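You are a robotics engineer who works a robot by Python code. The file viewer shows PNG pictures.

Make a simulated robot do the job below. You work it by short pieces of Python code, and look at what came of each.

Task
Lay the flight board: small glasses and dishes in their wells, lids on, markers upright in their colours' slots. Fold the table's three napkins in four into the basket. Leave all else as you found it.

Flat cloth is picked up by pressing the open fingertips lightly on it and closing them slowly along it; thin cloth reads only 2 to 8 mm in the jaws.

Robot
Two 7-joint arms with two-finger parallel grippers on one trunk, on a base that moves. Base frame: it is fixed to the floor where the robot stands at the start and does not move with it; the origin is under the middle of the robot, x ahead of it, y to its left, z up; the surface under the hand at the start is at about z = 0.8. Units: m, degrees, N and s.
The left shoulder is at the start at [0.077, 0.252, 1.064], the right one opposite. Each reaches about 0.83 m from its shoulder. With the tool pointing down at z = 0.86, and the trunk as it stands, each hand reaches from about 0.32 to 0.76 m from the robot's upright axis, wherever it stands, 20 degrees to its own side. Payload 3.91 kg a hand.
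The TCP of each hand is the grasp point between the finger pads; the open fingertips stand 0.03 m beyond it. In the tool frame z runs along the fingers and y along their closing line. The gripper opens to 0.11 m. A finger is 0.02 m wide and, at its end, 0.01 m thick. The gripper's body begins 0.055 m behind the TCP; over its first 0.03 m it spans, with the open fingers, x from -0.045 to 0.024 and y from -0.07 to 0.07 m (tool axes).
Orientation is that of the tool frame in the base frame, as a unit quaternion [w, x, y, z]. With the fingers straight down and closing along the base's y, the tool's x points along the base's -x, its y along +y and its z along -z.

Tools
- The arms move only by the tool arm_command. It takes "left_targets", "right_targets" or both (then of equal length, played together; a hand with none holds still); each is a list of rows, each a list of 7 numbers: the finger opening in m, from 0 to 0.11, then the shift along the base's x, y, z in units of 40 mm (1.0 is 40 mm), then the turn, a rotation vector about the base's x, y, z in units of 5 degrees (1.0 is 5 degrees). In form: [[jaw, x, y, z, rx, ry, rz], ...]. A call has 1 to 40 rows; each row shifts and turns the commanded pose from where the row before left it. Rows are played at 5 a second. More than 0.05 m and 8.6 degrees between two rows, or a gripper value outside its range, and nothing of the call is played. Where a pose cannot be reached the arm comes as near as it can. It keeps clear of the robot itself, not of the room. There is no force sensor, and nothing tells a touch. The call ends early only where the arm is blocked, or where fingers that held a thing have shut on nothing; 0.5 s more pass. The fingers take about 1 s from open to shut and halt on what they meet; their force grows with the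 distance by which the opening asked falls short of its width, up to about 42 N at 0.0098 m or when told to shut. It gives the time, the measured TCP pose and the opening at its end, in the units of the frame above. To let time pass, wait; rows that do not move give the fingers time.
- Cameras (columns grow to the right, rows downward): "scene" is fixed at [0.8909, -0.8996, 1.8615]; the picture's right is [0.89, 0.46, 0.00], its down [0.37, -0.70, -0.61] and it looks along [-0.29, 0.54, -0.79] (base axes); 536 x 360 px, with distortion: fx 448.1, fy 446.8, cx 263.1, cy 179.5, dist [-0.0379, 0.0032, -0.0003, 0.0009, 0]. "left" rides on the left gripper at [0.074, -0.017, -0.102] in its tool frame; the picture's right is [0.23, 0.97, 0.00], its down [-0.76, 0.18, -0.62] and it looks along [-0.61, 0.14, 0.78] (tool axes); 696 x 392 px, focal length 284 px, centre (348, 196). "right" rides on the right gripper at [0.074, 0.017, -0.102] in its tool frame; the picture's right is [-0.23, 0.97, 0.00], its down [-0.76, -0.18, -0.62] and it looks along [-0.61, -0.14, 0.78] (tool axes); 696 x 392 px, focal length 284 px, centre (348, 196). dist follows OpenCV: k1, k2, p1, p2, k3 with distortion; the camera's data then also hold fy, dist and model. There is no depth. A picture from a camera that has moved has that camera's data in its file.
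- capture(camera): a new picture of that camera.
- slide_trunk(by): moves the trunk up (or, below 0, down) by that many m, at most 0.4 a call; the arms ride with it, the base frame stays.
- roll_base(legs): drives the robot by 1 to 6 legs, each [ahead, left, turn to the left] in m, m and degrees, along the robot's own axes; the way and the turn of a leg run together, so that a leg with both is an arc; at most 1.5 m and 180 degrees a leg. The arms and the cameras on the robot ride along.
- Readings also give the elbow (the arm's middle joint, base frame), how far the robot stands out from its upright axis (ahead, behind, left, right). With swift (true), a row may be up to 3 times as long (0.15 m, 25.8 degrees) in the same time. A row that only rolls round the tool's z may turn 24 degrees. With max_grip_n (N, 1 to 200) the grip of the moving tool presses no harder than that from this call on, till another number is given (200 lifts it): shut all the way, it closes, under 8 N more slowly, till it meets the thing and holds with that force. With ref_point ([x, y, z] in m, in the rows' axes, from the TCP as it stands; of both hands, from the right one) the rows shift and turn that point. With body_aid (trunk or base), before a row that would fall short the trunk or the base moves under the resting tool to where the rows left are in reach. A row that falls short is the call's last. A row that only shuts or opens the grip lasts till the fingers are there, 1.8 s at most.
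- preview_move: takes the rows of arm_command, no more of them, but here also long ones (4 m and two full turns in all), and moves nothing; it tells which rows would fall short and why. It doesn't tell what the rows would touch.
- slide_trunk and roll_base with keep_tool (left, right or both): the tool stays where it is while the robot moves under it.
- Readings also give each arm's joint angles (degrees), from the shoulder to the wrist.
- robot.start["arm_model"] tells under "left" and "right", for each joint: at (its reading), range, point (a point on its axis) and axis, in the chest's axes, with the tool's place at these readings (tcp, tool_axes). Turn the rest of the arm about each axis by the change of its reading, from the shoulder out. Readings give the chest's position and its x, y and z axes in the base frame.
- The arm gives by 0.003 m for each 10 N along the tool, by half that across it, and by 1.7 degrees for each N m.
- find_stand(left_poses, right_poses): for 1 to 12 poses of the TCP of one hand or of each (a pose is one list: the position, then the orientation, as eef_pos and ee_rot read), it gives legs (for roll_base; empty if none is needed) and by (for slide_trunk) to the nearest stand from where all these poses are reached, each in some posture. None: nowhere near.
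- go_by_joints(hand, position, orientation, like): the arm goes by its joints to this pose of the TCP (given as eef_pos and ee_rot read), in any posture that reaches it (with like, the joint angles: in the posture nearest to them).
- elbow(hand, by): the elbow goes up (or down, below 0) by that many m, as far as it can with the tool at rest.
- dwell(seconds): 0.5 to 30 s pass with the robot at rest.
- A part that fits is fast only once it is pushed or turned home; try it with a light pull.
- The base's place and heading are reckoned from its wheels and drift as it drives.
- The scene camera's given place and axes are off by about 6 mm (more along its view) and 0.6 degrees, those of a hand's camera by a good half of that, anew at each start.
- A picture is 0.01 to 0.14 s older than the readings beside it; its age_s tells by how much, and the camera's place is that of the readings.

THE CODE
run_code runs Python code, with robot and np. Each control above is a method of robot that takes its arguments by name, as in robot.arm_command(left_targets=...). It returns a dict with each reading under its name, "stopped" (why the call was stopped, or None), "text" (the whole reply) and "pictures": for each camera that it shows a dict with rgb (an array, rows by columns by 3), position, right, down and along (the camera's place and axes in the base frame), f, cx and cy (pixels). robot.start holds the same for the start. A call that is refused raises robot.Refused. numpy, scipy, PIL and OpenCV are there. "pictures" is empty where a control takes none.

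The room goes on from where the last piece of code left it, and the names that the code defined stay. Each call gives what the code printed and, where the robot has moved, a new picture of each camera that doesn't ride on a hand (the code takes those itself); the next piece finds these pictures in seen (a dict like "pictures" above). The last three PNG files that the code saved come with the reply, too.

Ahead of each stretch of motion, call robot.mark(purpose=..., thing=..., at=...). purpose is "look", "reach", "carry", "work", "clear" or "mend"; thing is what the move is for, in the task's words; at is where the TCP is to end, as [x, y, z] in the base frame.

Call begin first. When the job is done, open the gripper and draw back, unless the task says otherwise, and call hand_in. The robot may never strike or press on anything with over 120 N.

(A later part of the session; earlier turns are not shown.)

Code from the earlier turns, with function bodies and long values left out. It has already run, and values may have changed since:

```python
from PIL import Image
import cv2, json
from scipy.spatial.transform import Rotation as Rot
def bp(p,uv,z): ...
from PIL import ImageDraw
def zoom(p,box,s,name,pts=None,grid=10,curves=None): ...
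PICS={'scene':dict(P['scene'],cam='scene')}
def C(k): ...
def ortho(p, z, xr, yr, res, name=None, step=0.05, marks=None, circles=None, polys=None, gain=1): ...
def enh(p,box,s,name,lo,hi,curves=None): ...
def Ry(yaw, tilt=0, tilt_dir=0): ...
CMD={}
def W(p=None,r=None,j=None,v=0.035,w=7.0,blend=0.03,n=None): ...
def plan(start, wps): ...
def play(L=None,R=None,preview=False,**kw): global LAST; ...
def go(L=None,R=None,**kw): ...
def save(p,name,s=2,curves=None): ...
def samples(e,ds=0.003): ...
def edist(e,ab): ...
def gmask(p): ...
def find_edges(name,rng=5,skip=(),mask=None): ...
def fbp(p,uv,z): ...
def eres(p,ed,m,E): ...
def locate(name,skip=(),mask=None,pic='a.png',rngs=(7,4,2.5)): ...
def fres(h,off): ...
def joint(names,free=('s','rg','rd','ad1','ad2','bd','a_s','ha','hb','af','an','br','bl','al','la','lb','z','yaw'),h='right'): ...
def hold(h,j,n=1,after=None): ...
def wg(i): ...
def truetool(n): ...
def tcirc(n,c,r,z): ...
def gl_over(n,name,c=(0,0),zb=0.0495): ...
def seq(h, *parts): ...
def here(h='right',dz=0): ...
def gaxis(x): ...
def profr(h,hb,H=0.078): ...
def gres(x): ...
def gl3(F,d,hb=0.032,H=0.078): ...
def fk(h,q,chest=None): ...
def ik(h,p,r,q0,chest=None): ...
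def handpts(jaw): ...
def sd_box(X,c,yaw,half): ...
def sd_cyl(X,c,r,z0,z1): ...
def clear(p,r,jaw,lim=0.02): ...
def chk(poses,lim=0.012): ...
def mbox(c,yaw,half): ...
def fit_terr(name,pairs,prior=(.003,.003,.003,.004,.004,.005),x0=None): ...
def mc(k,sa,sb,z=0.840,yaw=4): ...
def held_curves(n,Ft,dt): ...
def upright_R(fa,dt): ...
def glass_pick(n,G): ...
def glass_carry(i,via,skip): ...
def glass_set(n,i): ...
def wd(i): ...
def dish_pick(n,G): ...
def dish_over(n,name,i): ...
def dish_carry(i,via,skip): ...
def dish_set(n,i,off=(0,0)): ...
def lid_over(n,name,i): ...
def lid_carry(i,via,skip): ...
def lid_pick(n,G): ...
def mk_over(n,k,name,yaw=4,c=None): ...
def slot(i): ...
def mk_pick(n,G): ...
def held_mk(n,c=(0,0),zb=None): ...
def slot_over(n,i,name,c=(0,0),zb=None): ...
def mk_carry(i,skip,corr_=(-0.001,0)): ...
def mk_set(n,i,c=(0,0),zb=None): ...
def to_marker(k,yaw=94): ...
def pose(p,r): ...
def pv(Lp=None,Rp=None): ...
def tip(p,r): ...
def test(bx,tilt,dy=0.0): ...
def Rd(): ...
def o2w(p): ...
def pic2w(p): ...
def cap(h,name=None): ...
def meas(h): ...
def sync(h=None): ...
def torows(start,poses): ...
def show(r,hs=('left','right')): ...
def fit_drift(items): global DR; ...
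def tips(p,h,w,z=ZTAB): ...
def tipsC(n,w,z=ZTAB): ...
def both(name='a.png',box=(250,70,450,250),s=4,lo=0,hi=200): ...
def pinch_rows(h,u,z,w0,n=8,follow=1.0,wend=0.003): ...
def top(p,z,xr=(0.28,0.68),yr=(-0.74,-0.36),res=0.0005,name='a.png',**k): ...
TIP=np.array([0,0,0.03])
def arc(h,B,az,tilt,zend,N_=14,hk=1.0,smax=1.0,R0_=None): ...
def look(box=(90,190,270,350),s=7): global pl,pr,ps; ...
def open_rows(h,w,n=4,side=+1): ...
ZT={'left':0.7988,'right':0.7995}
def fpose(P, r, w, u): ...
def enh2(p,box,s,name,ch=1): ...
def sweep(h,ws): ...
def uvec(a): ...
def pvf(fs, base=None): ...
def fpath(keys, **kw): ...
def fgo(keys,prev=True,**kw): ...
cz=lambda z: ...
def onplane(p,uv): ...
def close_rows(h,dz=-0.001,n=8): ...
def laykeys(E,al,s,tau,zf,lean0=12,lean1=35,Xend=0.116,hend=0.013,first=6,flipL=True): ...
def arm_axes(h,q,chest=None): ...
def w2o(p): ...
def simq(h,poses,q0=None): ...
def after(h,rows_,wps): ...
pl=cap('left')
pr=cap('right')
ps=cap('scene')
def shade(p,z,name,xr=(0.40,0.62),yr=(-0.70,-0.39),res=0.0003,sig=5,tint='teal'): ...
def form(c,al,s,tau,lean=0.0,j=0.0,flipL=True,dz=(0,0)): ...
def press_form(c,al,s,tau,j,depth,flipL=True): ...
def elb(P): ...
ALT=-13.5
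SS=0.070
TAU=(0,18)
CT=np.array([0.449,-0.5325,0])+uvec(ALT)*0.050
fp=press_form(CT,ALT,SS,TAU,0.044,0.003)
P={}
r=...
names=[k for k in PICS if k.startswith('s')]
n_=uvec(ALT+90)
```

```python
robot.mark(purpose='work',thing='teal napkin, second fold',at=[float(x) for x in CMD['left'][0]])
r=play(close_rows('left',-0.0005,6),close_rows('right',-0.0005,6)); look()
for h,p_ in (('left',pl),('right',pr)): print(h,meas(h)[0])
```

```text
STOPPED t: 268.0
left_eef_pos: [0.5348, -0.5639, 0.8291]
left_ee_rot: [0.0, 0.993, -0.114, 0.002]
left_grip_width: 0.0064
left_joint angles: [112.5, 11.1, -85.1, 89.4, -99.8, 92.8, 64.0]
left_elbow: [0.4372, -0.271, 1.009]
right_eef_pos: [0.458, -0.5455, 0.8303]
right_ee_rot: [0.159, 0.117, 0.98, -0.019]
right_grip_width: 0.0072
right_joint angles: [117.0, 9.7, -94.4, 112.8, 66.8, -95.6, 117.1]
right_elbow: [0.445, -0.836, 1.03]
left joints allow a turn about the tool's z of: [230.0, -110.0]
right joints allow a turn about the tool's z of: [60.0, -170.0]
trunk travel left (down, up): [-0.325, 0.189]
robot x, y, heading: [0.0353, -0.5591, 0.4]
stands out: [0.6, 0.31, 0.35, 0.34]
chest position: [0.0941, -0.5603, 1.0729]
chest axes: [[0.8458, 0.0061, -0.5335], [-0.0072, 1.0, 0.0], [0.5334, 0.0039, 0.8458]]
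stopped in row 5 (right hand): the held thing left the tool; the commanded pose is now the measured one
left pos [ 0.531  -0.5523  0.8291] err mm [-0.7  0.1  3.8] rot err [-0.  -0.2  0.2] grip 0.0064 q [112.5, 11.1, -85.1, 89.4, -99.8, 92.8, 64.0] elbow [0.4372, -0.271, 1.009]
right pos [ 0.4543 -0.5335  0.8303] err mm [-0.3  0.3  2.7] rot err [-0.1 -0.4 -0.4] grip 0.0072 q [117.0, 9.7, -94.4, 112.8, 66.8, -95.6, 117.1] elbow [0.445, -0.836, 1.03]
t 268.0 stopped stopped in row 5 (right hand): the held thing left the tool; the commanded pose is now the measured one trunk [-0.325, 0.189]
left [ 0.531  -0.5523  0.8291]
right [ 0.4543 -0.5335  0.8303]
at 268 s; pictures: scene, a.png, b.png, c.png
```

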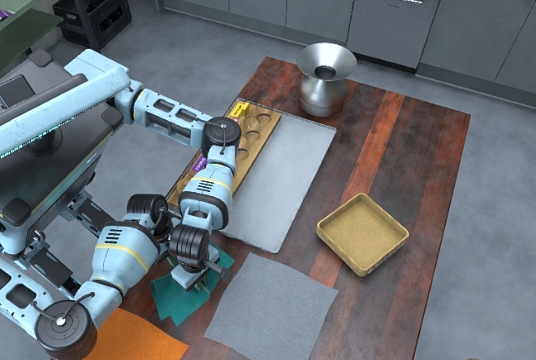

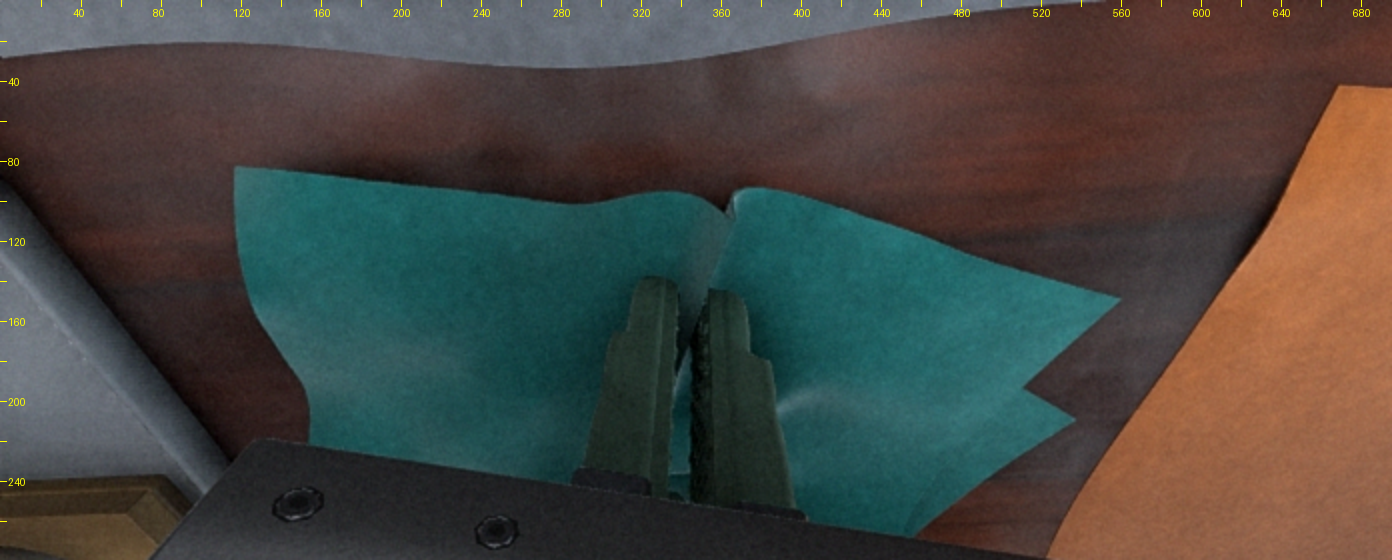

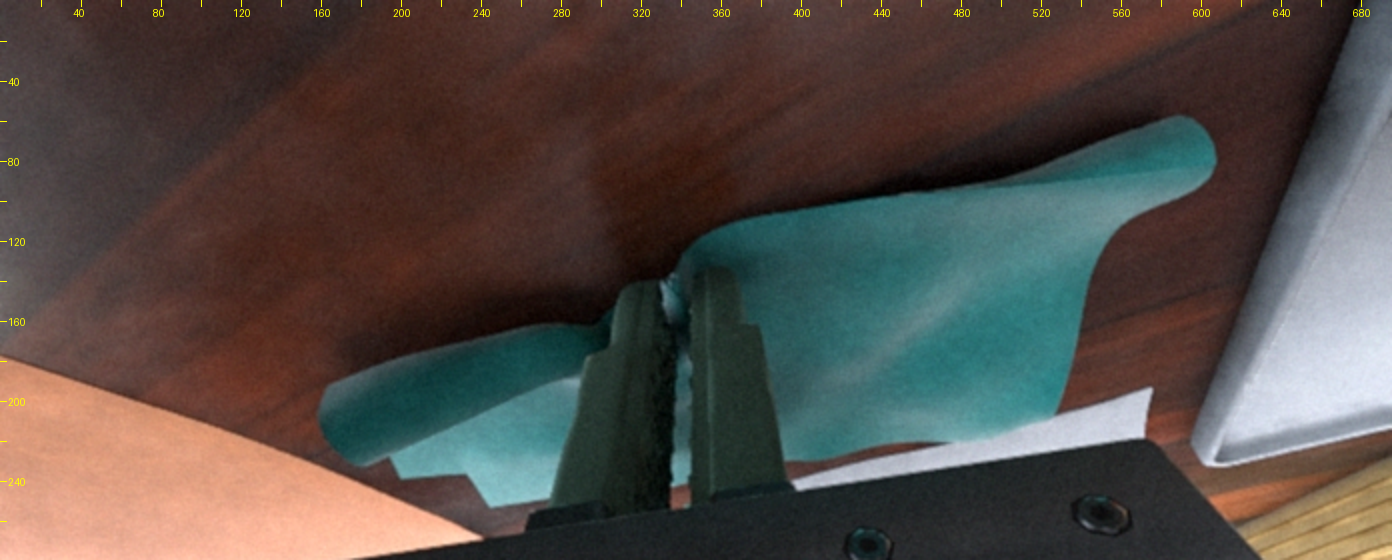

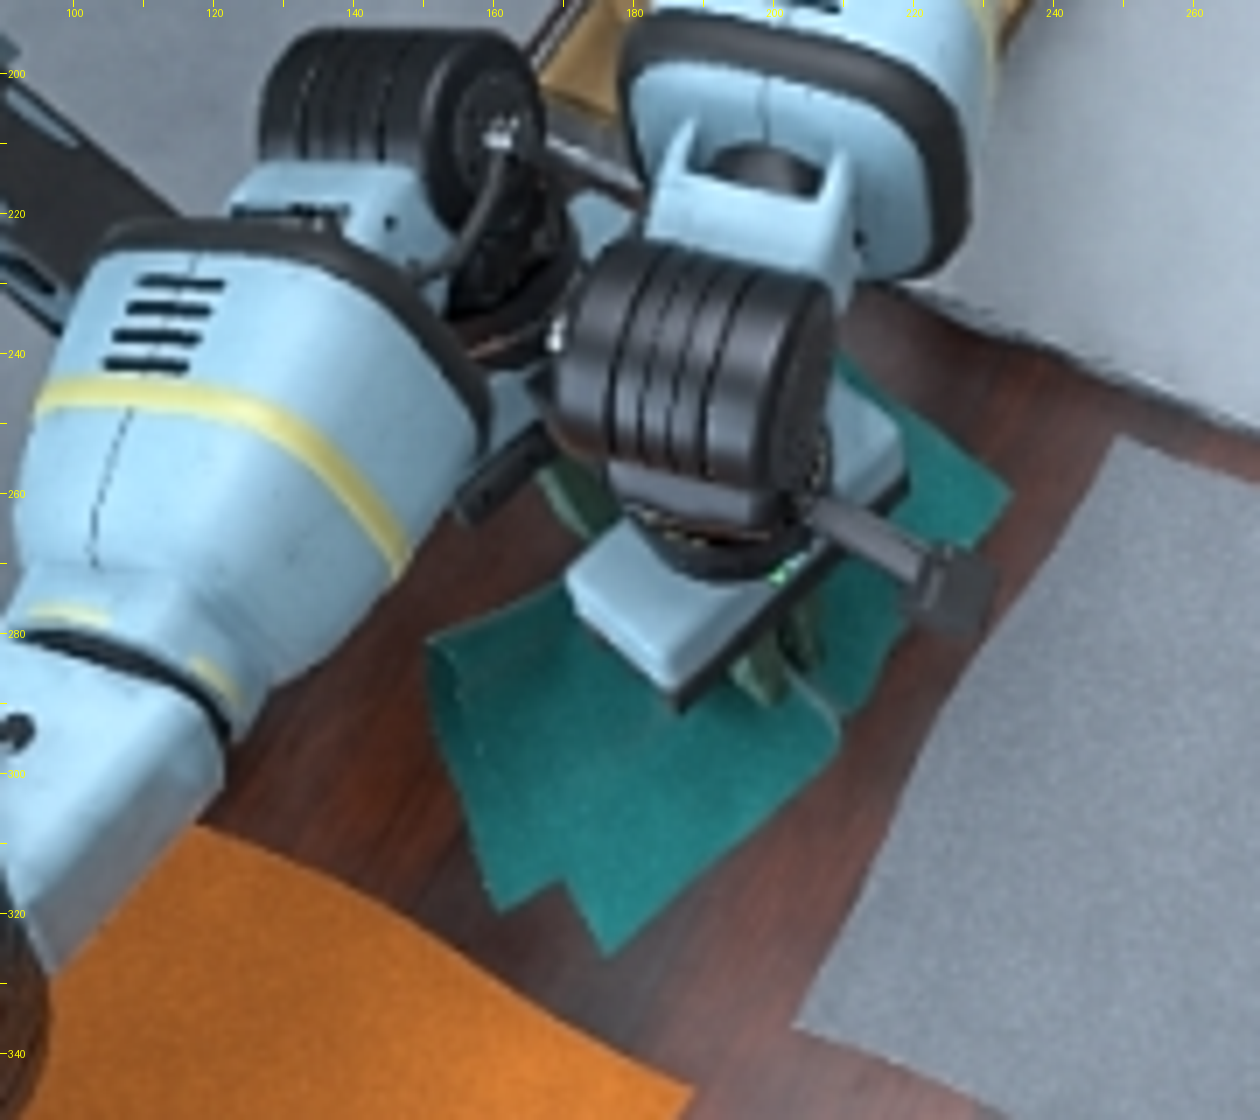

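```python
sync(); CMD['left'][2]=0.007; CMD['right'][2]=0.007
for h,p_,pts in (('left',pl,[(117,83),(125,150),(153,200),(559,149),(537,209),(511,193),(458,267)]),('right',pr,[(607,78),(553,125),(527,205),(160,205),(200,238),(245,252)])):
    t=meas(h)[0]+meas(h)[1].apply(TIP)
    print(h,[(round(float((bp(p_,u,0.800)-t)@n_*1000)),round(float((bp(p_,u,0.800)-t)@uvec(ALT)*1000))) for u in pts])
enh(pl,(270,70,570,280),4,'a.png',0,130); enh(pr,(140,90,420,270),4,'b.png',0,170)
```

```text
left [(105, 16), (110, -20), (102, -53), (-111, 32), (-126, -7), (-103, 0), (-105, -70)]
right [(117, -10), (104, 13), (115, 95), (-118, 15), (-125, 62), (-109, 98)]
at 268 s; pictures: a.png, b.png
```

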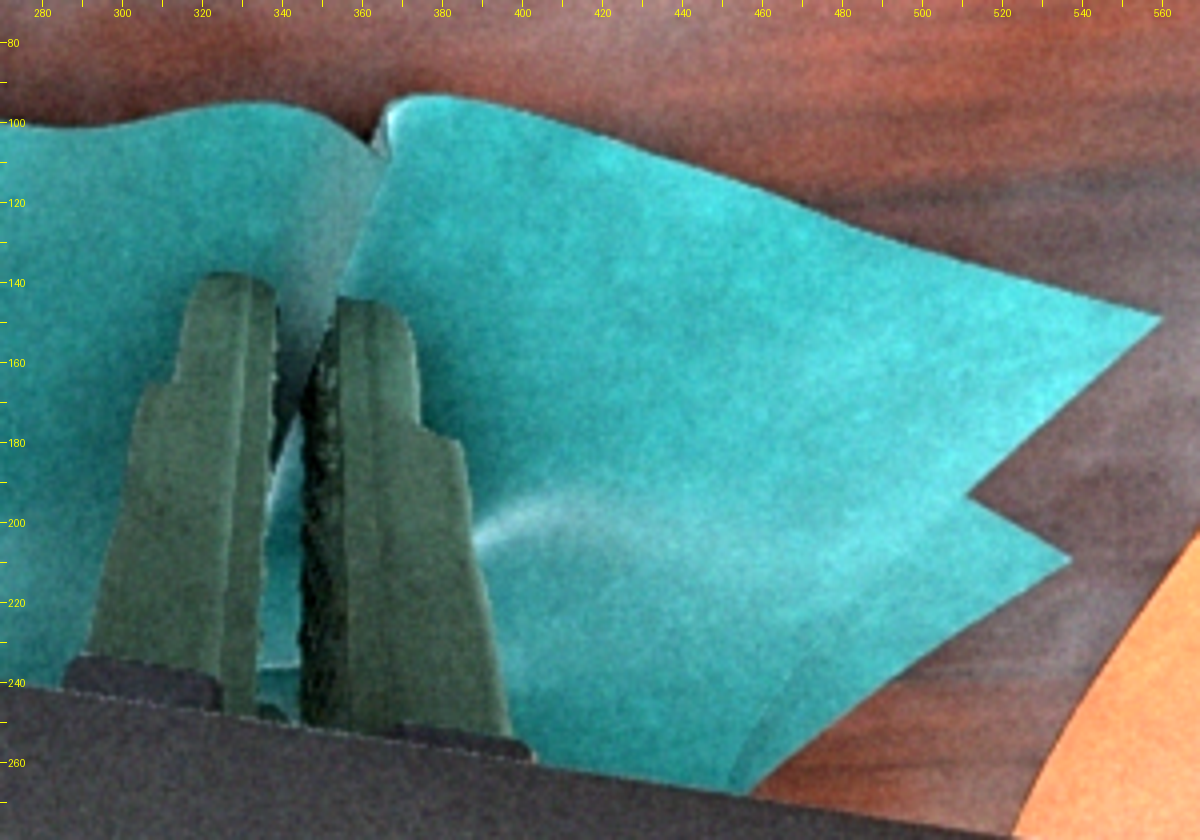

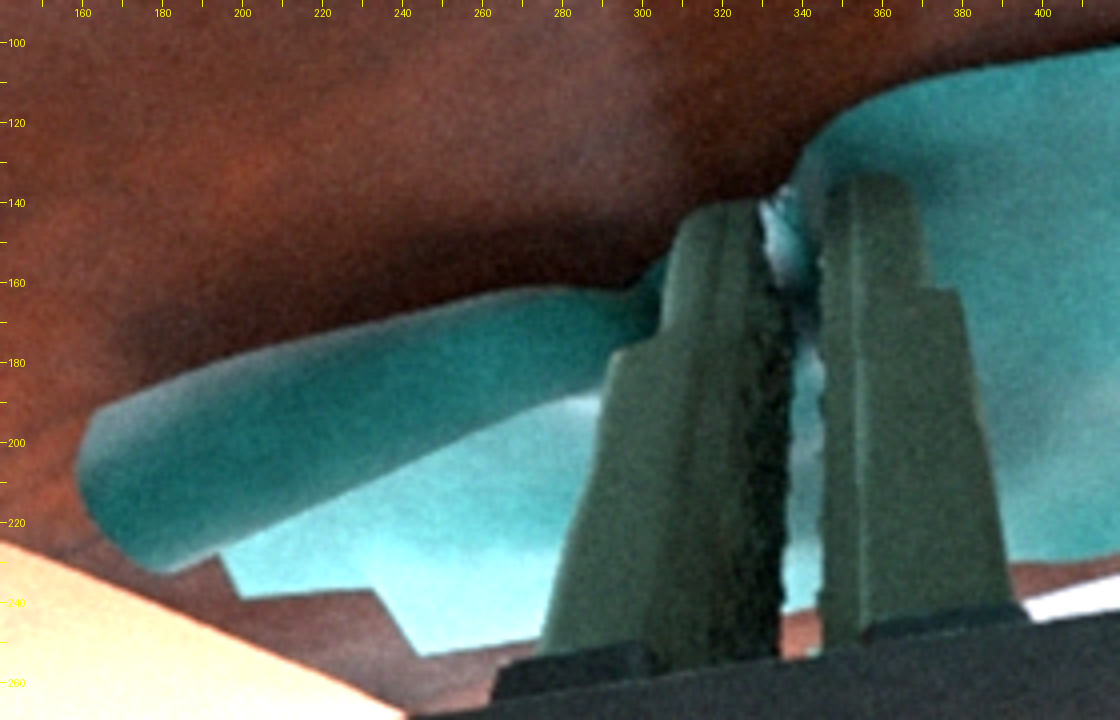

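```python
robot.mark(purpose='mend',thing='teal napkin',at=[0.55,-0.48,0.829])
P={}
for h in ('left','right'):
    p0,r0,_=CMD[h]
    P[h]=[(p0+[0,0,-0.001],r0,0.02),(p0+[0,0,-0.002],r0,0.034),(p0+[0,0,-0.001],r0,0.044),(p0+[0,0,0.001],r0,0.044)]
P['left']=after('left',P['left'],[W(P['left'][-1][0]+[0.006,0.006,0.04],None,0.04,n=2,blend=0.015),W([0.555,-0.47,0.925],Ry(100),0.038,n=9)])
P['right']=after('right',P['right'],[W(P['right'][-1][0]+[-0.008,-0.006,0.04],None,0.04,n=2,blend=0.015),W([0.49,-0.655,0.925],Ry(55),0.038,n=9)])
for h in P: chk(P[h])
elb(P)
r=play(P['left'],P['right'],preview=True)
if 'every row' in r['text']:
    r=play(P['left'],P['right'])
    pl=cap('left');pr=cap('right');ps=cap('scene')
    top(pl,0.800,(0.38,0.64),(-0.72,-0.38),0.0004,'a.png');top(pr,0.800,(0.38,0.64),(-0.72,-0.38),0.0004,'b.png');top(ps,0.7985,(0.38,0.64),(-0.72,-0.38),0.0004,'c.png')
```

```text
clearances mm {}
clearances mm {}
left min elbow z 1.008 q7 range -10 64 q6 100 ik err 0.0
right min elbow z 1.028 q7 range 25 118 q6 99 ik err 0.0
every row is in reach
left pos [ 0.5562 -0.4695  0.9247] err mm [ 1.2  0.5 -0.3] rot err [-0.1  0.1 -0. ] grip 0.038 q [121.0, 22.3, -79.1, 92.9, -90.6, 100.3, -9.8] elbow [0.428, -0.207, 1.0599]
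right pos [ 0.4906 -0.6546  0.9249] err mm [ 0.6  0.4 -0.1] rot err [0.1 0.1 0.2] grip 0.0384 q [124.5, 32.1, -83.2, 111.1, 94.7, -96.7, 24.4] elbow [0.4121, -0.9612, 1.0758]
t 271.5 stopped None trunk [-0.325, 0.189]
at 271 s; pictures: scene, a.png, b.png, c.png
```

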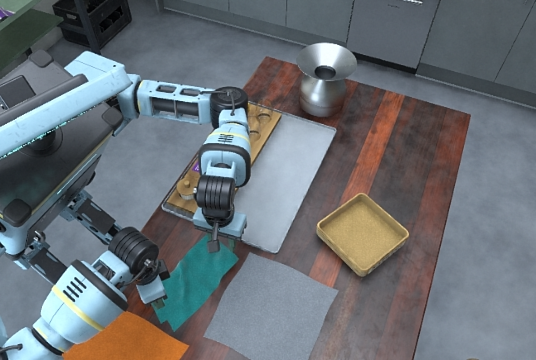

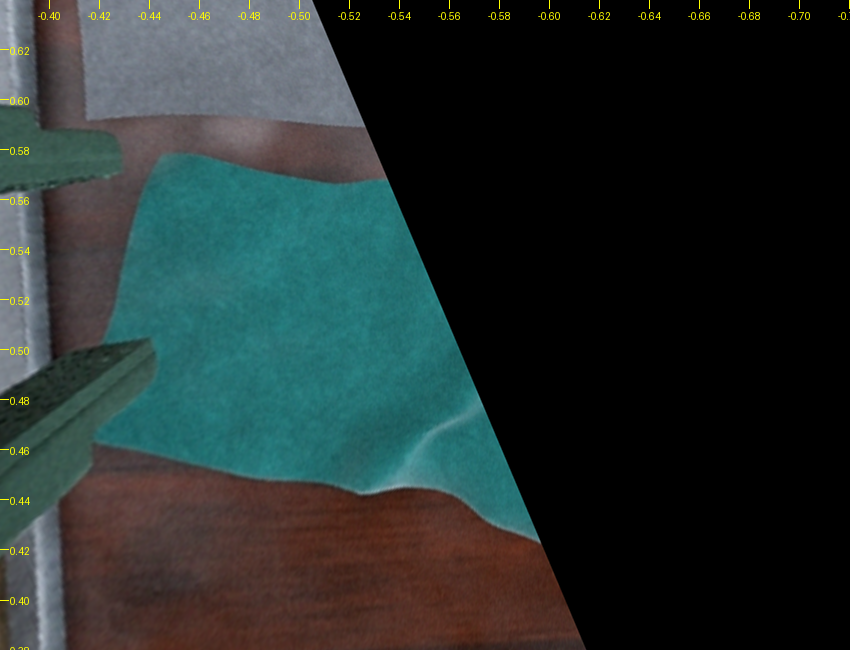

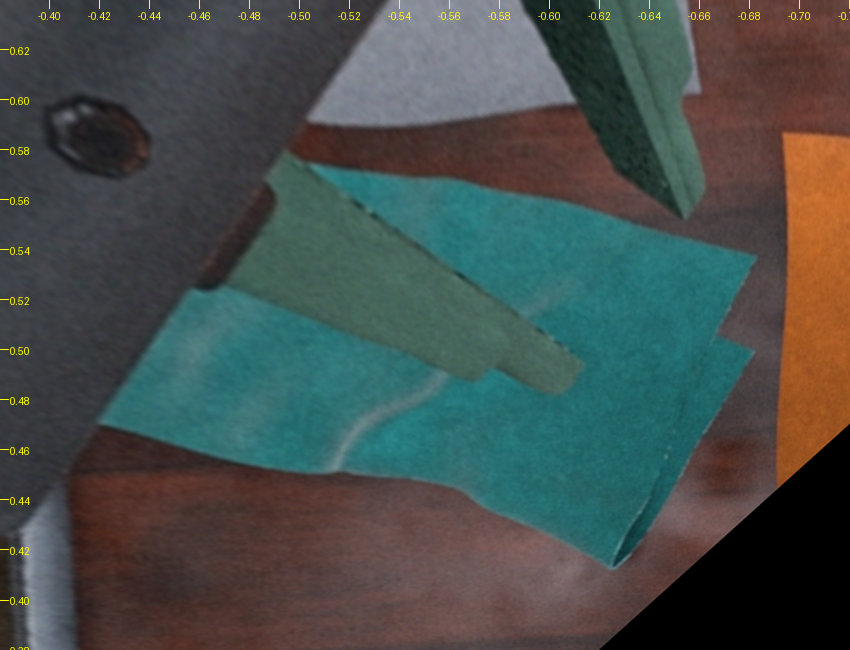

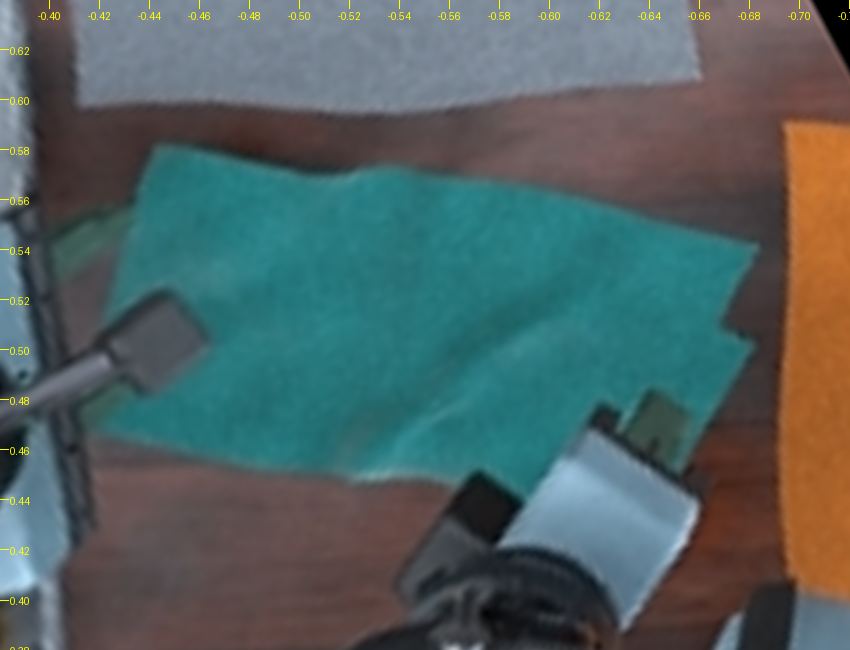

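```python
r=robot.elbow(hand='left',by=0.10); LAST=r; show(r)
AL=80; uf=uvec(AL-90)
EL=np.array([0.5755,-0.473,0]); ER=np.array([0.5465,-0.659,0])
RT={'left':Rot.from_rotvec([0,np.radians(0.4),0])*Ry(AL),'right':Ry(AL)}
P={}
for h,E_ in (('left',EL),('right',ER)):
    c=E_-uf*0.031; p,_=tip([c[0],c[1],ZT[h]-0.003],RT[h])
    P[h]=plan(CMD[h],[W(p+[0,0,0.04],RT[h],0.036,n=4,blend=0.015),W(p+[0,0,0.010],n=2,blend=0.004),W(p,n=3)])
elb(P)
r=play(P['left'],P['right']); both('a.png',(200,60,480,260),3)
```

```text
left pos [ 0.5567 -0.4699  0.9246] err mm [ 1.7  0.1 -0.4] rot err [ 0.  -0.2 -0.3] grip 0.038 q [142.6, 20.8, -108.3, 92.8, -71.3, 78.9, -13.3] elbow [0.4131, -0.214, 1.164]
right pos [ 0.4898 -0.655   0.9248] err mm [-0.2 -0.  -0.2] rot err [-0.   0.  -0.1] grip 0.0384 q [124.5, 32.1, -83.2, 111.3, 94.6, -96.7, 24.8] elbow [0.4118, -0.962, 1.0761]
t 272.8 stopped None trunk [-0.325, 0.189]
left min elbow z 1.112 q7 range -30 -17 q6 78 ik err 0.0
right min elbow z 1.027 q7 range -5 17 q6 96 ik err 0.0
left pos [ 0.5461 -0.4677  0.8284] err mm [ 1.  -0.1  2.6] rot err [-0.1 -0.2 -0.4] grip 0.0348 q [133.1, 20.9, -112.2, 95.4, -80.7, 71.1, -29.6] elbow [0.4262, -0.213, 1.113]
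right pos [ 0.5165 -0.653   0.8289] err mm [0.6 0.6 2.4] rot err [-0.1  0.2  0.1] grip 0.0356 q [115.4, 30.6, -89.2, 105.0, 84.0, -89.0, -5.4] elbow [0.4141, -0.9541, 1.028]
t 274.9 stopped None trunk [-0.325, 0.189]
at 275 s; pictures: scene, a.png
```

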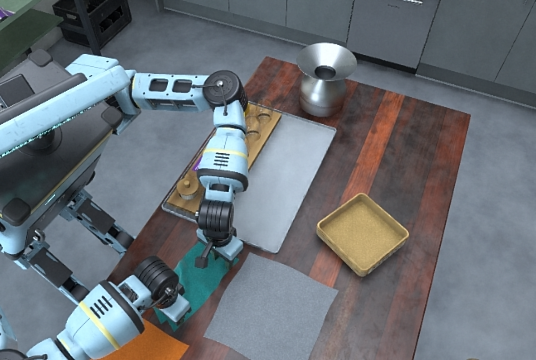

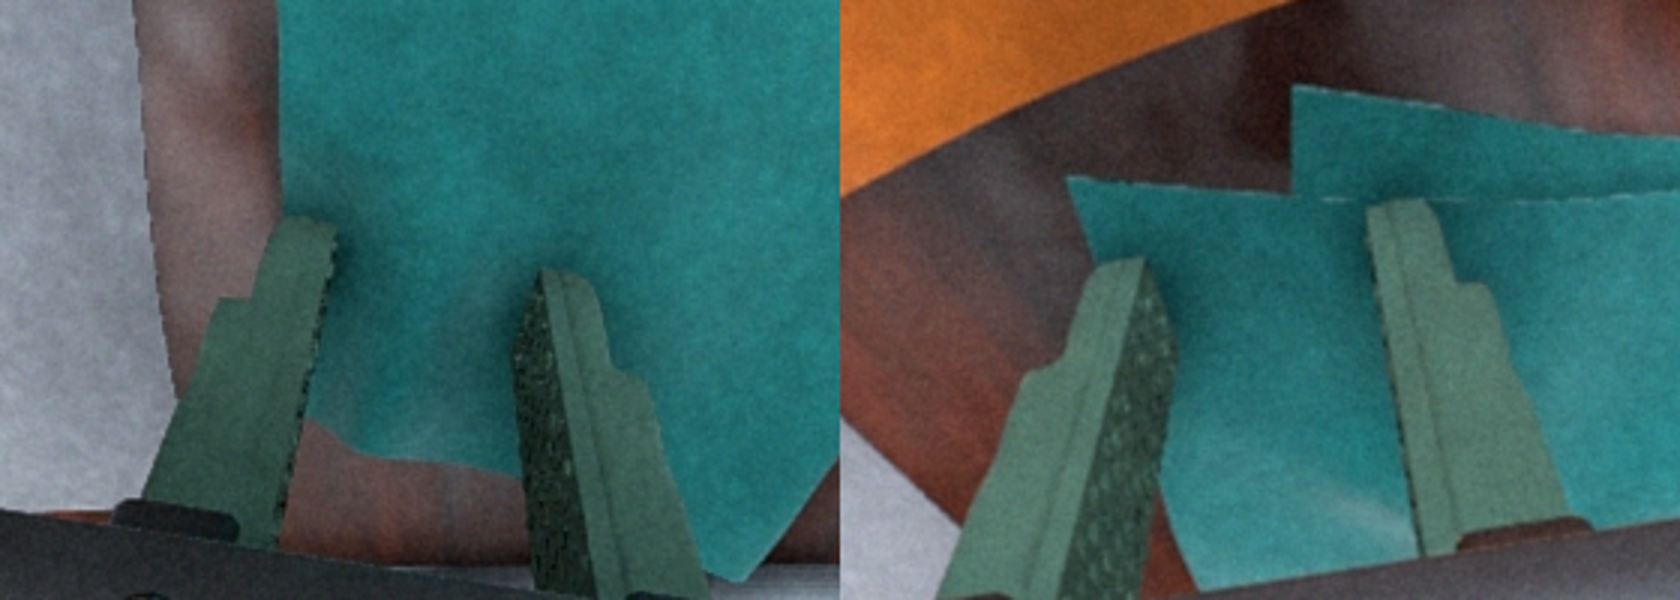

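```python
P={h:pinch_rows(h,uf[:2],CMD[h][0][2]-0.0003,0.036,n=8,follow=-1) for h in ('left','right')}
r=play(P['left'],P['right'])
both('a.png',(200,60,480,260),3)
if not r['stopped'] and min(r['left_grip_width'],r['right_grip_width'])>0.0008:
    r=go([W(CMD['left'][0]+[-0.012,0.002,0.05],n=4)],[W(CMD['right'][0]+[-0.012,0.002,0.05],n=4)])
    both('b.png',(160,20,520,260),2); ps=cap('scene'); zoom(ps,(120,190,280,350),7,'c.png')
```

```text
left pos [ 0.5309 -0.4651  0.8282] err mm [ 1.9 -0.3  2.7] rot err [-0.1 -0.5 -0.1] grip 0.0064 q [133.8, 22.2, -112.5, 99.5, -81.9, 70.6, -26.5] elbow [0.4232, -0.2061, 1.1161]
right pos [ 0.5008 -0.6505  0.8291] err mm [1.1 0.3 2.9] rot err [ 0.2 -0.   0.3] grip 0.0 q [115.0, 31.2, -89.1, 108.6, 83.4, -89.2, -2.7] elbow [0.4121, -0.957, 1.0259]
t 282.2 stopped None trunk [-0.325, 0.189]
at 282 s; pictures: scene, a.png
```

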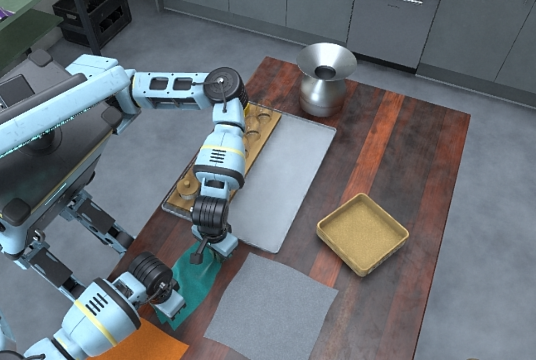

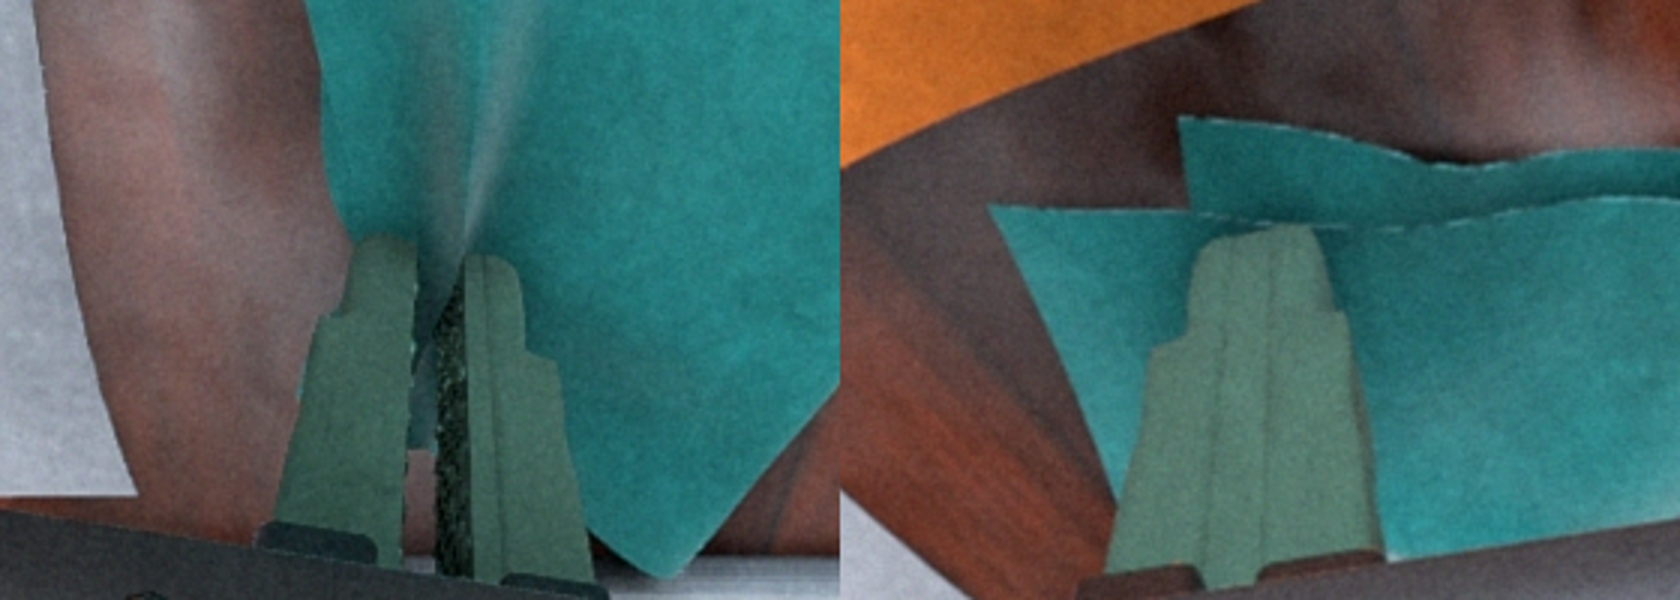

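```python
pr=cap('right')
print('T corner',bp(pr,(250,129),0.800),'T edge',bp(pr,(275,185),0.800),bp(pr,(292,230),0.800),'Lo corner',bp(pr,(313,99),0.799),'T side',bp(pr,(340,134),0.8),bp(pr,(400,136),0.8))
ER=bp(pr,(271,176),0.800); ER[2]=0; print(ER)
RT['right']=Rot.from_rotvec(uvec(AL)*np.radians(1.2))*Ry(AL)
c=ER-uf*0.031; p,_=tip([c[0],c[1],ZT['right']-0.0035],RT['right'])
p0=CMD['right'][0]
R=plan(CMD['right'],[W(p0+[0,0,0.012],None,0.0,n=2,blend=0.004),W(p+[0,0,0.012],RT['right'],0.036,n=4,blend=0.004),W(p,n=3)])
r=play(None,R); pr=cap('right'); zoom(pr,(200,60,480,260),4,'a.png')
```

```text
T corner [ 0.5345 -0.6807  0.8   ] T edge [ 0.5412 -0.6479  0.8   ] [ 0.5501 -0.614   0.8   ] Lo corner [ 0.5008 -0.6817  0.799 ] T side [ 0.4964 -0.662   0.8   ] [ 0.4703 -0.6499  0.8   ]
[ 0.54   -0.6539  0.    ]
right pos [ 0.5106 -0.648   0.8287] err mm [0.4 0.6 2.7] rot err [ 0.1 -0.2 -0.1] grip 0.036 q [114.7, 30.2, -88.4, 105.6, 84.3, -89.5, -4.5] elbow [0.4142, -0.9511, 1.024]
t 284.2 stopped None trunk [-0.325, 0.189]
at 284 s; pictures: scene, a.png
```

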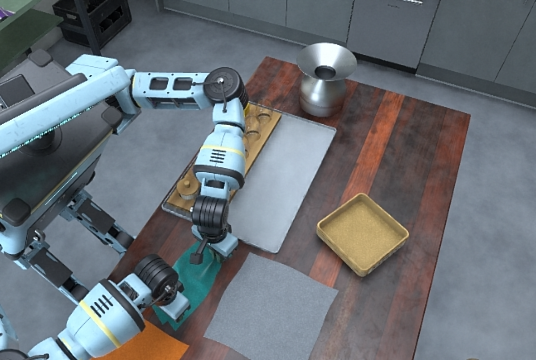

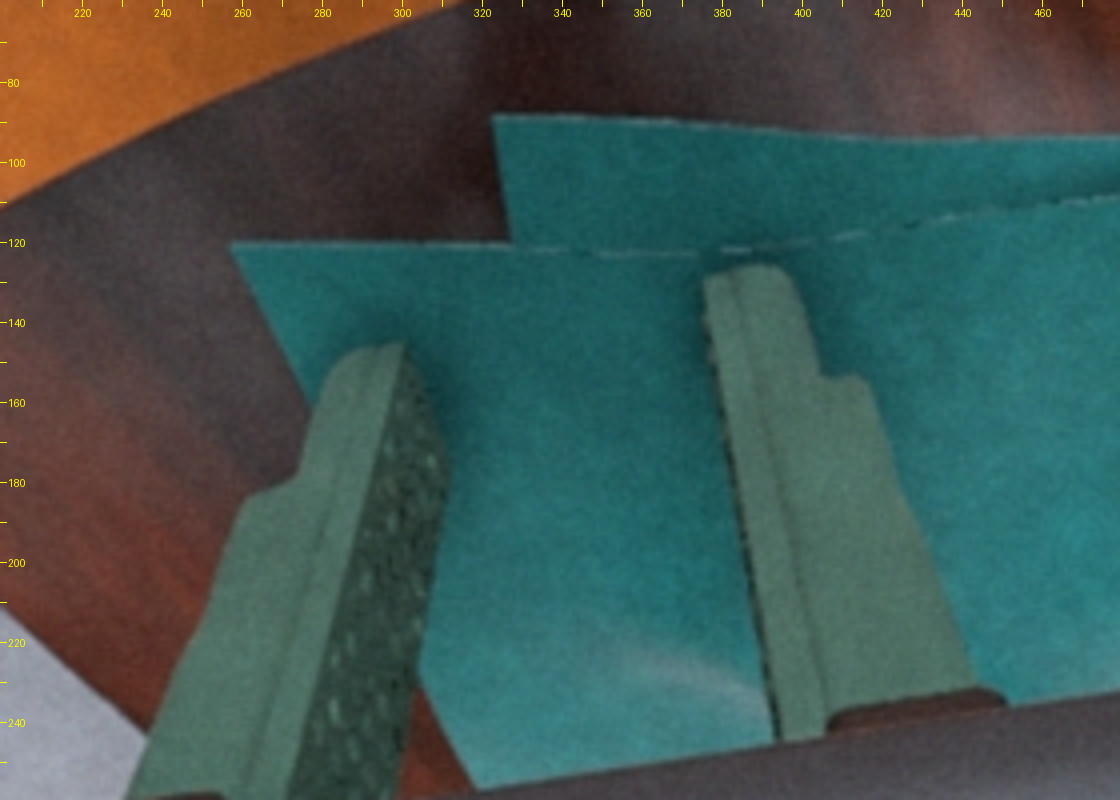

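```python
r=play(None,pinch_rows('right',uf[:2],CMD['right'][0][2],0.036,n=8,follow=-1)[:-1])
both('a.png',(200,60,480,260),3)
if not r['stopped'] and min(r['left_grip_width'],r['right_grip_width'])>0.0008:
    r=go([W(CMD['left'][0]+[-0.012,0.002,0.05],n=4)],[W(CMD['right'][0]+[-0.012,0.002,0.05],n=4)])
    both('b.png',(160,20,520,260),2); ps=cap('scene'); zoom(ps,(120,190,280,350),7,'c.png')
```

```text
right pos [ 0.4952 -0.6447  0.8289] err mm [1.3 1.  2.9] rot err [-0.2 -0.1  0.3] grip 0.0016 q [114.5, 30.3, -88.5, 108.7, 84.0, -90.1, -1.8] elbow [0.414, -0.9518, 1.023]
t 286.3 stopped None trunk [-0.325, 0.189]
left pos [ 0.5174 -0.4619  0.8752] err mm [ 0.4  0.8 -0.3] rot err [ 0.  -0.1 -0.1] grip 0.0024 q [138.3, 24.3, -109.5, 103.3, -78.0, 74.7, -25.4] elbow [0.4139, -0.195, 1.1409]
right pos [ 0.4823 -0.6427  0.8763] err mm [0.4 1.1 0.3] rot err [-0.3  0.   0.3] grip 0.0016 q [119.2, 30.5, -85.9, 111.7, 89.7, -93.6, 1.0] elbow [0.4159, -0.9531, 1.049]
t 287.6 stopped None trunk [-0.325, 0.189]
at 288 s; pictures: scene, a.png, b.png, c.png
```

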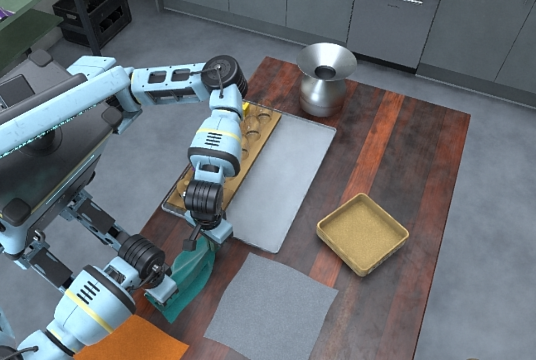

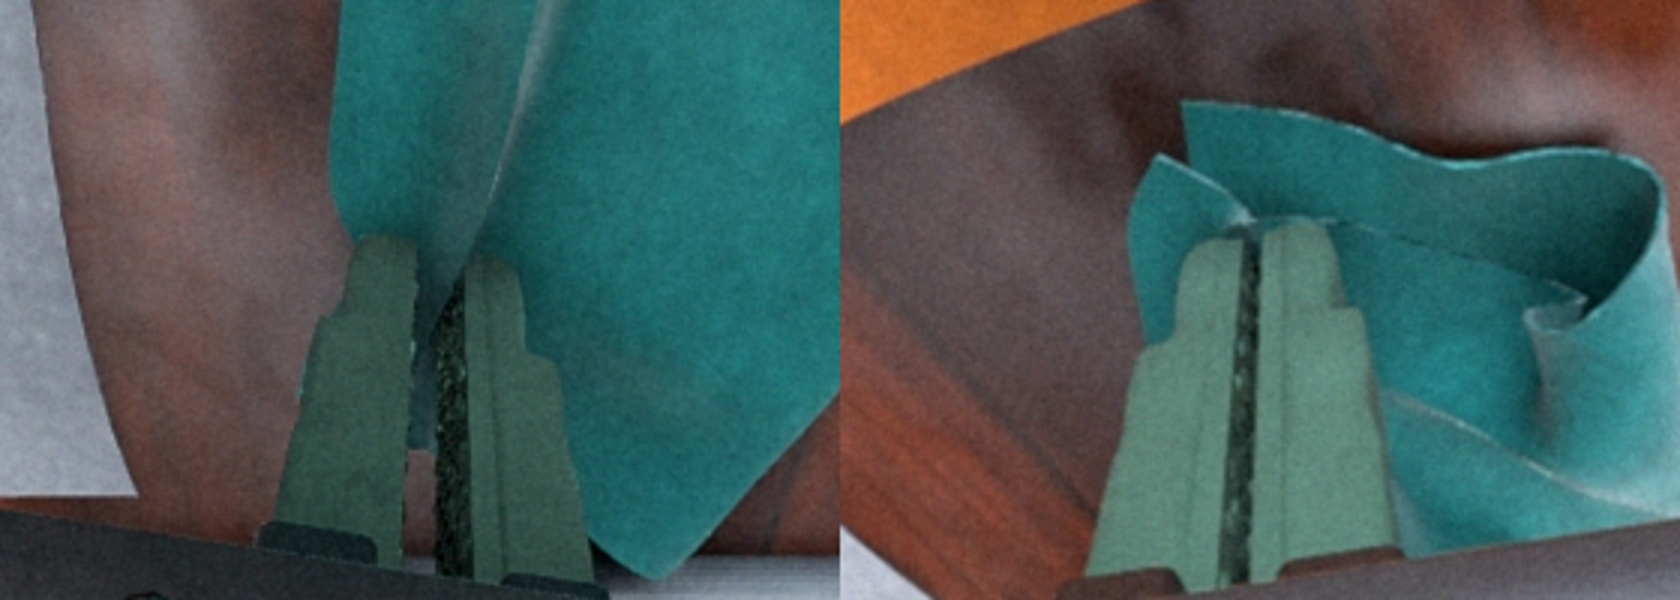

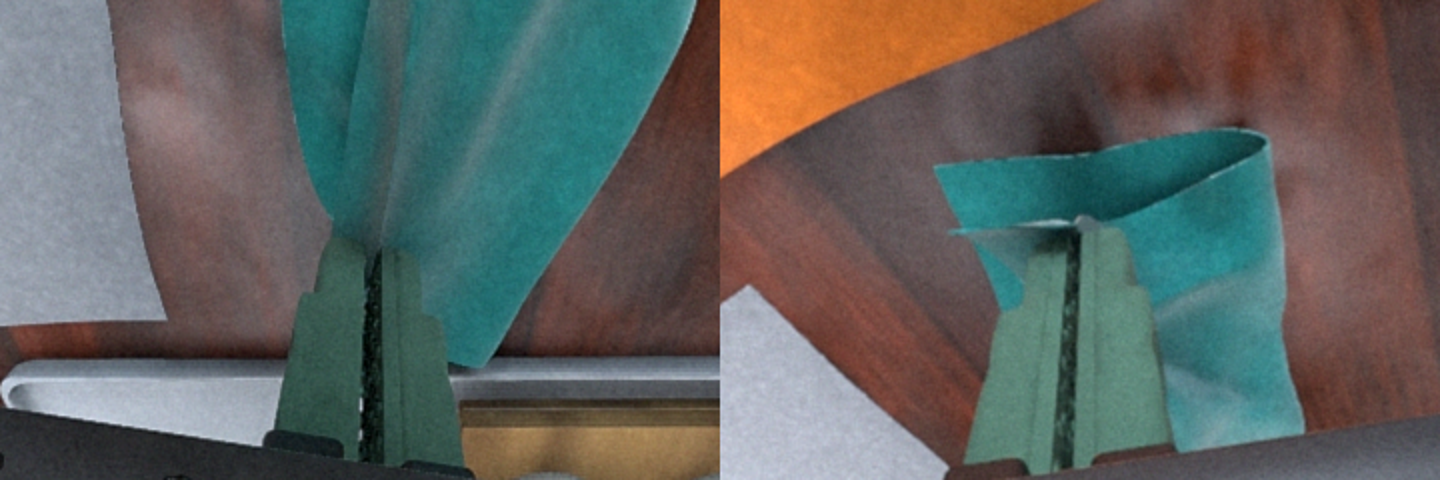

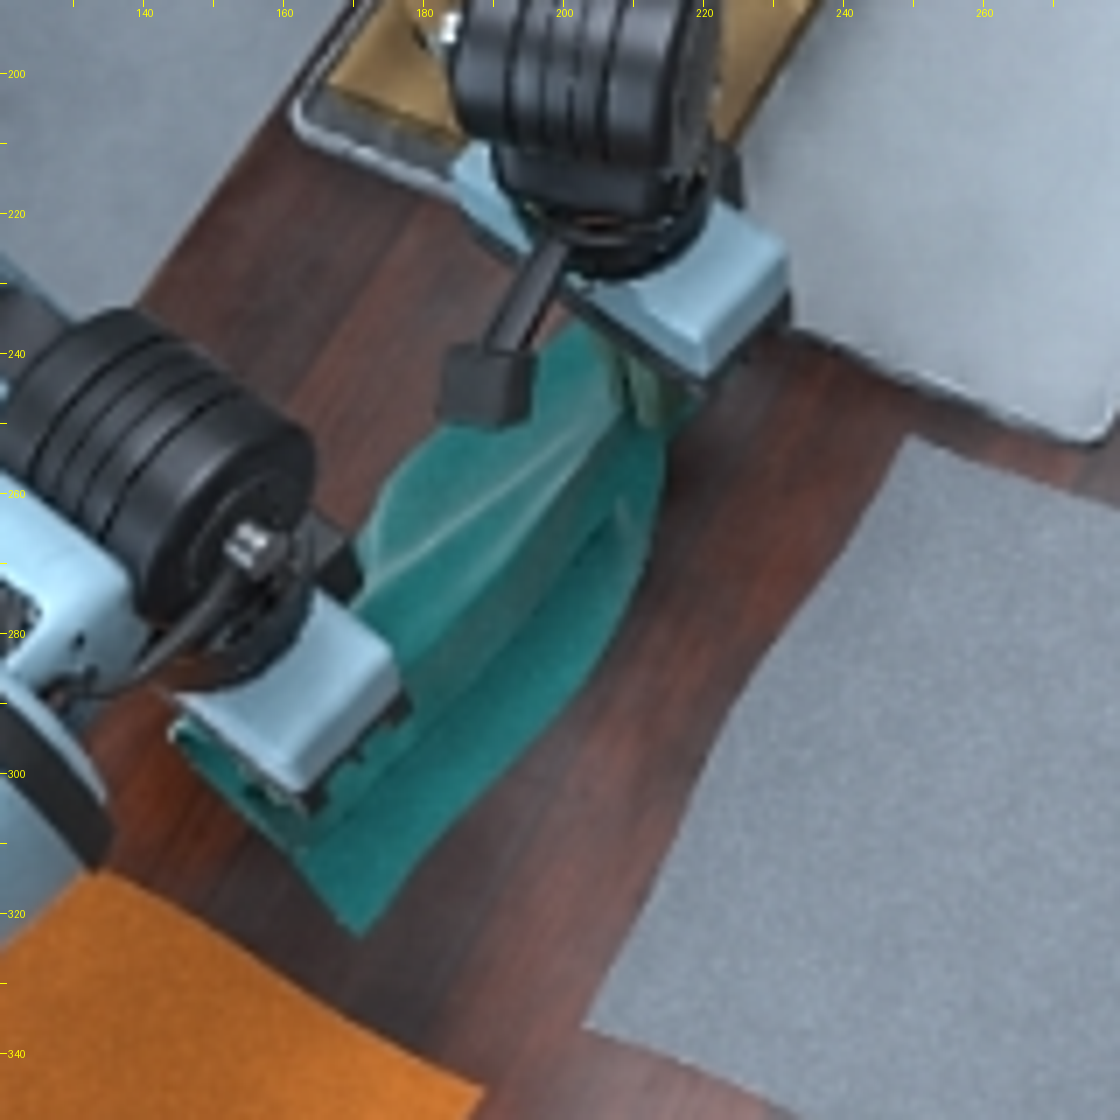

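```python
pl=cap('left');pr=cap('right')
top(pr,0.799,(0.36,0.60),(-0.72,-0.40),0.0004,'a.png');top(ps,0.7975,(0.36,0.60),(-0.72,-0.40),0.0004,'b.png');top(pl,0.799,(0.36,0.60),(-0.62,-0.36),0.0004,'c.png')
print('Lo corner',bp(pr,(267,103),0.799),'Lo edge',bp(pr,(302,174),0.799),'side',bp(pr,(340,97),0.799),'fold',bp(pr,(434,90),0.805))
for h in CMD: print(h,CMD[h][0]+CMD[h][1].apply(TIP))
```

```text
Lo corner [ 0.5198 -0.6699  0.799 ] Lo edge [ 0.5252 -0.6153  0.799 ] side [ 0.4771 -0.6556  0.799 ] fold [ 0.4243 -0.6397  0.805 ]
left [ 0.5167 -0.4628  0.8455]
right [ 0.4812 -0.6436  0.846 ]
at 288 s; pictures: a.png, b.png, c.png
```

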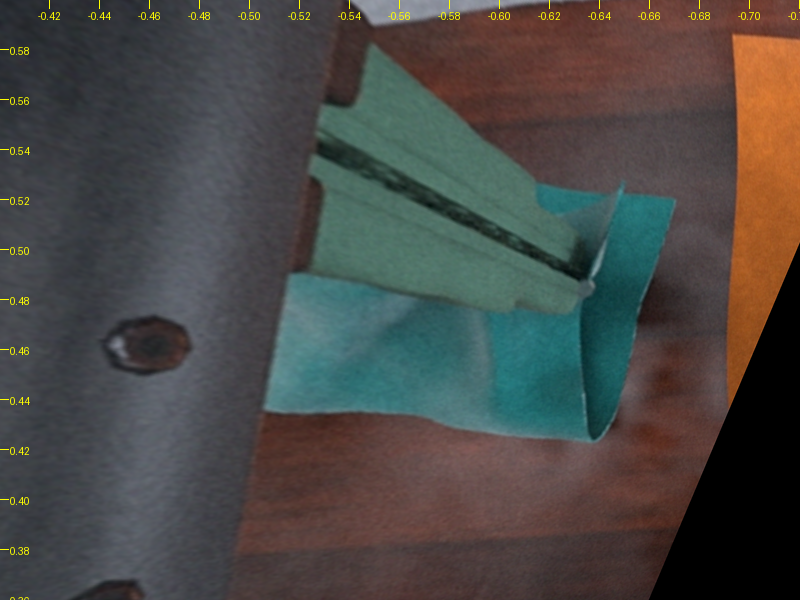

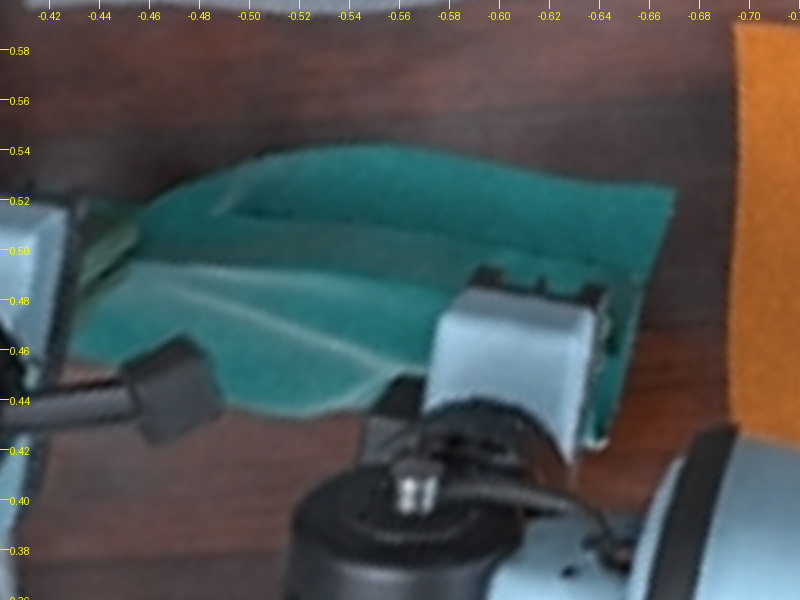

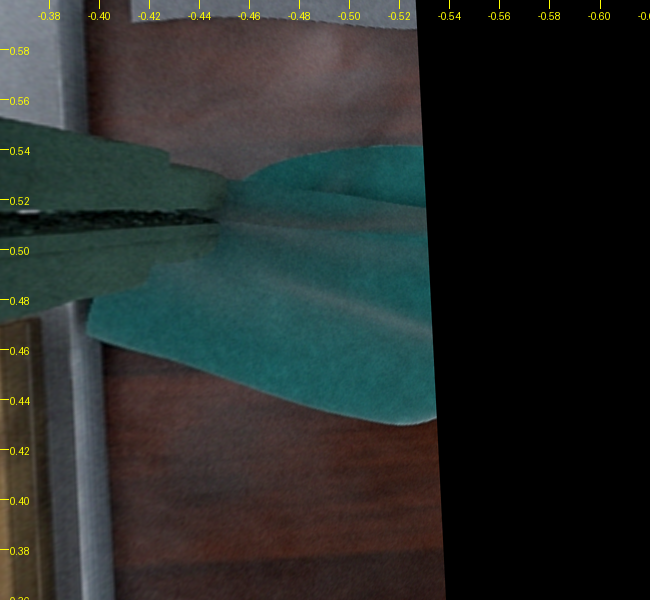

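```python
rl=Rot.from_rotvec([0,np.radians(0.4),0])*Ry(75); rr=Ry(75)
KL=[([0.506,-0.460,0.852],3),([0.486,-0.457,0.846],3),([0.500,-0.455,0.830],3),([0.510,-0.455,0.808],3)]
KR=[([0.440,-0.632,0.872],3),([0.405,-0.621,0.846],3),([0.436,-0.630,0.836],3),([0.458,-0.636,0.808],3)]
P={'left':plan(CMD['left'],[W(*tip(p,rl),0.0,n=n,blend=0.012) for p,n in KL]),'right':plan(CMD['right'],[W(*tip(p,rr),0.0,n=n,blend=0.012) for p,n in KR])}
print([round(float(np.linalg.norm(a[0]-b[0])),3) for a,b in zip(P['left'],P['right'])]); elb(P)
r=play(P['left'],P['right'],preview=True)
if 'every row' in r['text']:
    r=play(P['left'],P['right'])
    pl=cap('left');pr=cap('right');ps=cap('scene')
    both('a.png',(100,0,600,280),2); top(pr,0.799,(0.36,0.60),(-0.72,-0.40),0.0004,'b.png');top(ps,0.7975,(0.36,0.60),(-0.72,-0.40),0.0004,'c.png')
```

```text
[0.184, 0.184, 0.185, 0.184, 0.184, 0.184, 0.184, 0.185, 0.186, 0.187, 0.188, 0.188]
left min elbow z 1.122 q7 range -29 -26 q6 75 ik err 0.0
right min elbow z 1.030 q7 range 6 22 q6 95 ik err 0.0
every row is in reach
left pos [ 0.5112 -0.4551  0.8371] err mm [ 1.  -0.1 -0.9] rot err [-0.1 -0.1 -0.2] grip 0.0024 q [135.2, 25.1, -112.2, 105.0, -82.0, 71.2, -29.0] elbow [0.416, -0.1901, 1.1229]
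right pos [ 0.4581 -0.6358  0.8381] err mm [0.1 0.2 0.1] rot err [0. 0. 0.] grip 0.0016 q [115.7, 30.4, -89.0, 116.6, 83.9, -90.5, 11.3] elbow [0.4141, -0.953, 1.0292]
t 290.4 stopped None trunk [-0.325, 0.189]
at 290 s; pictures: scene, a.png, b.png, c.png
```

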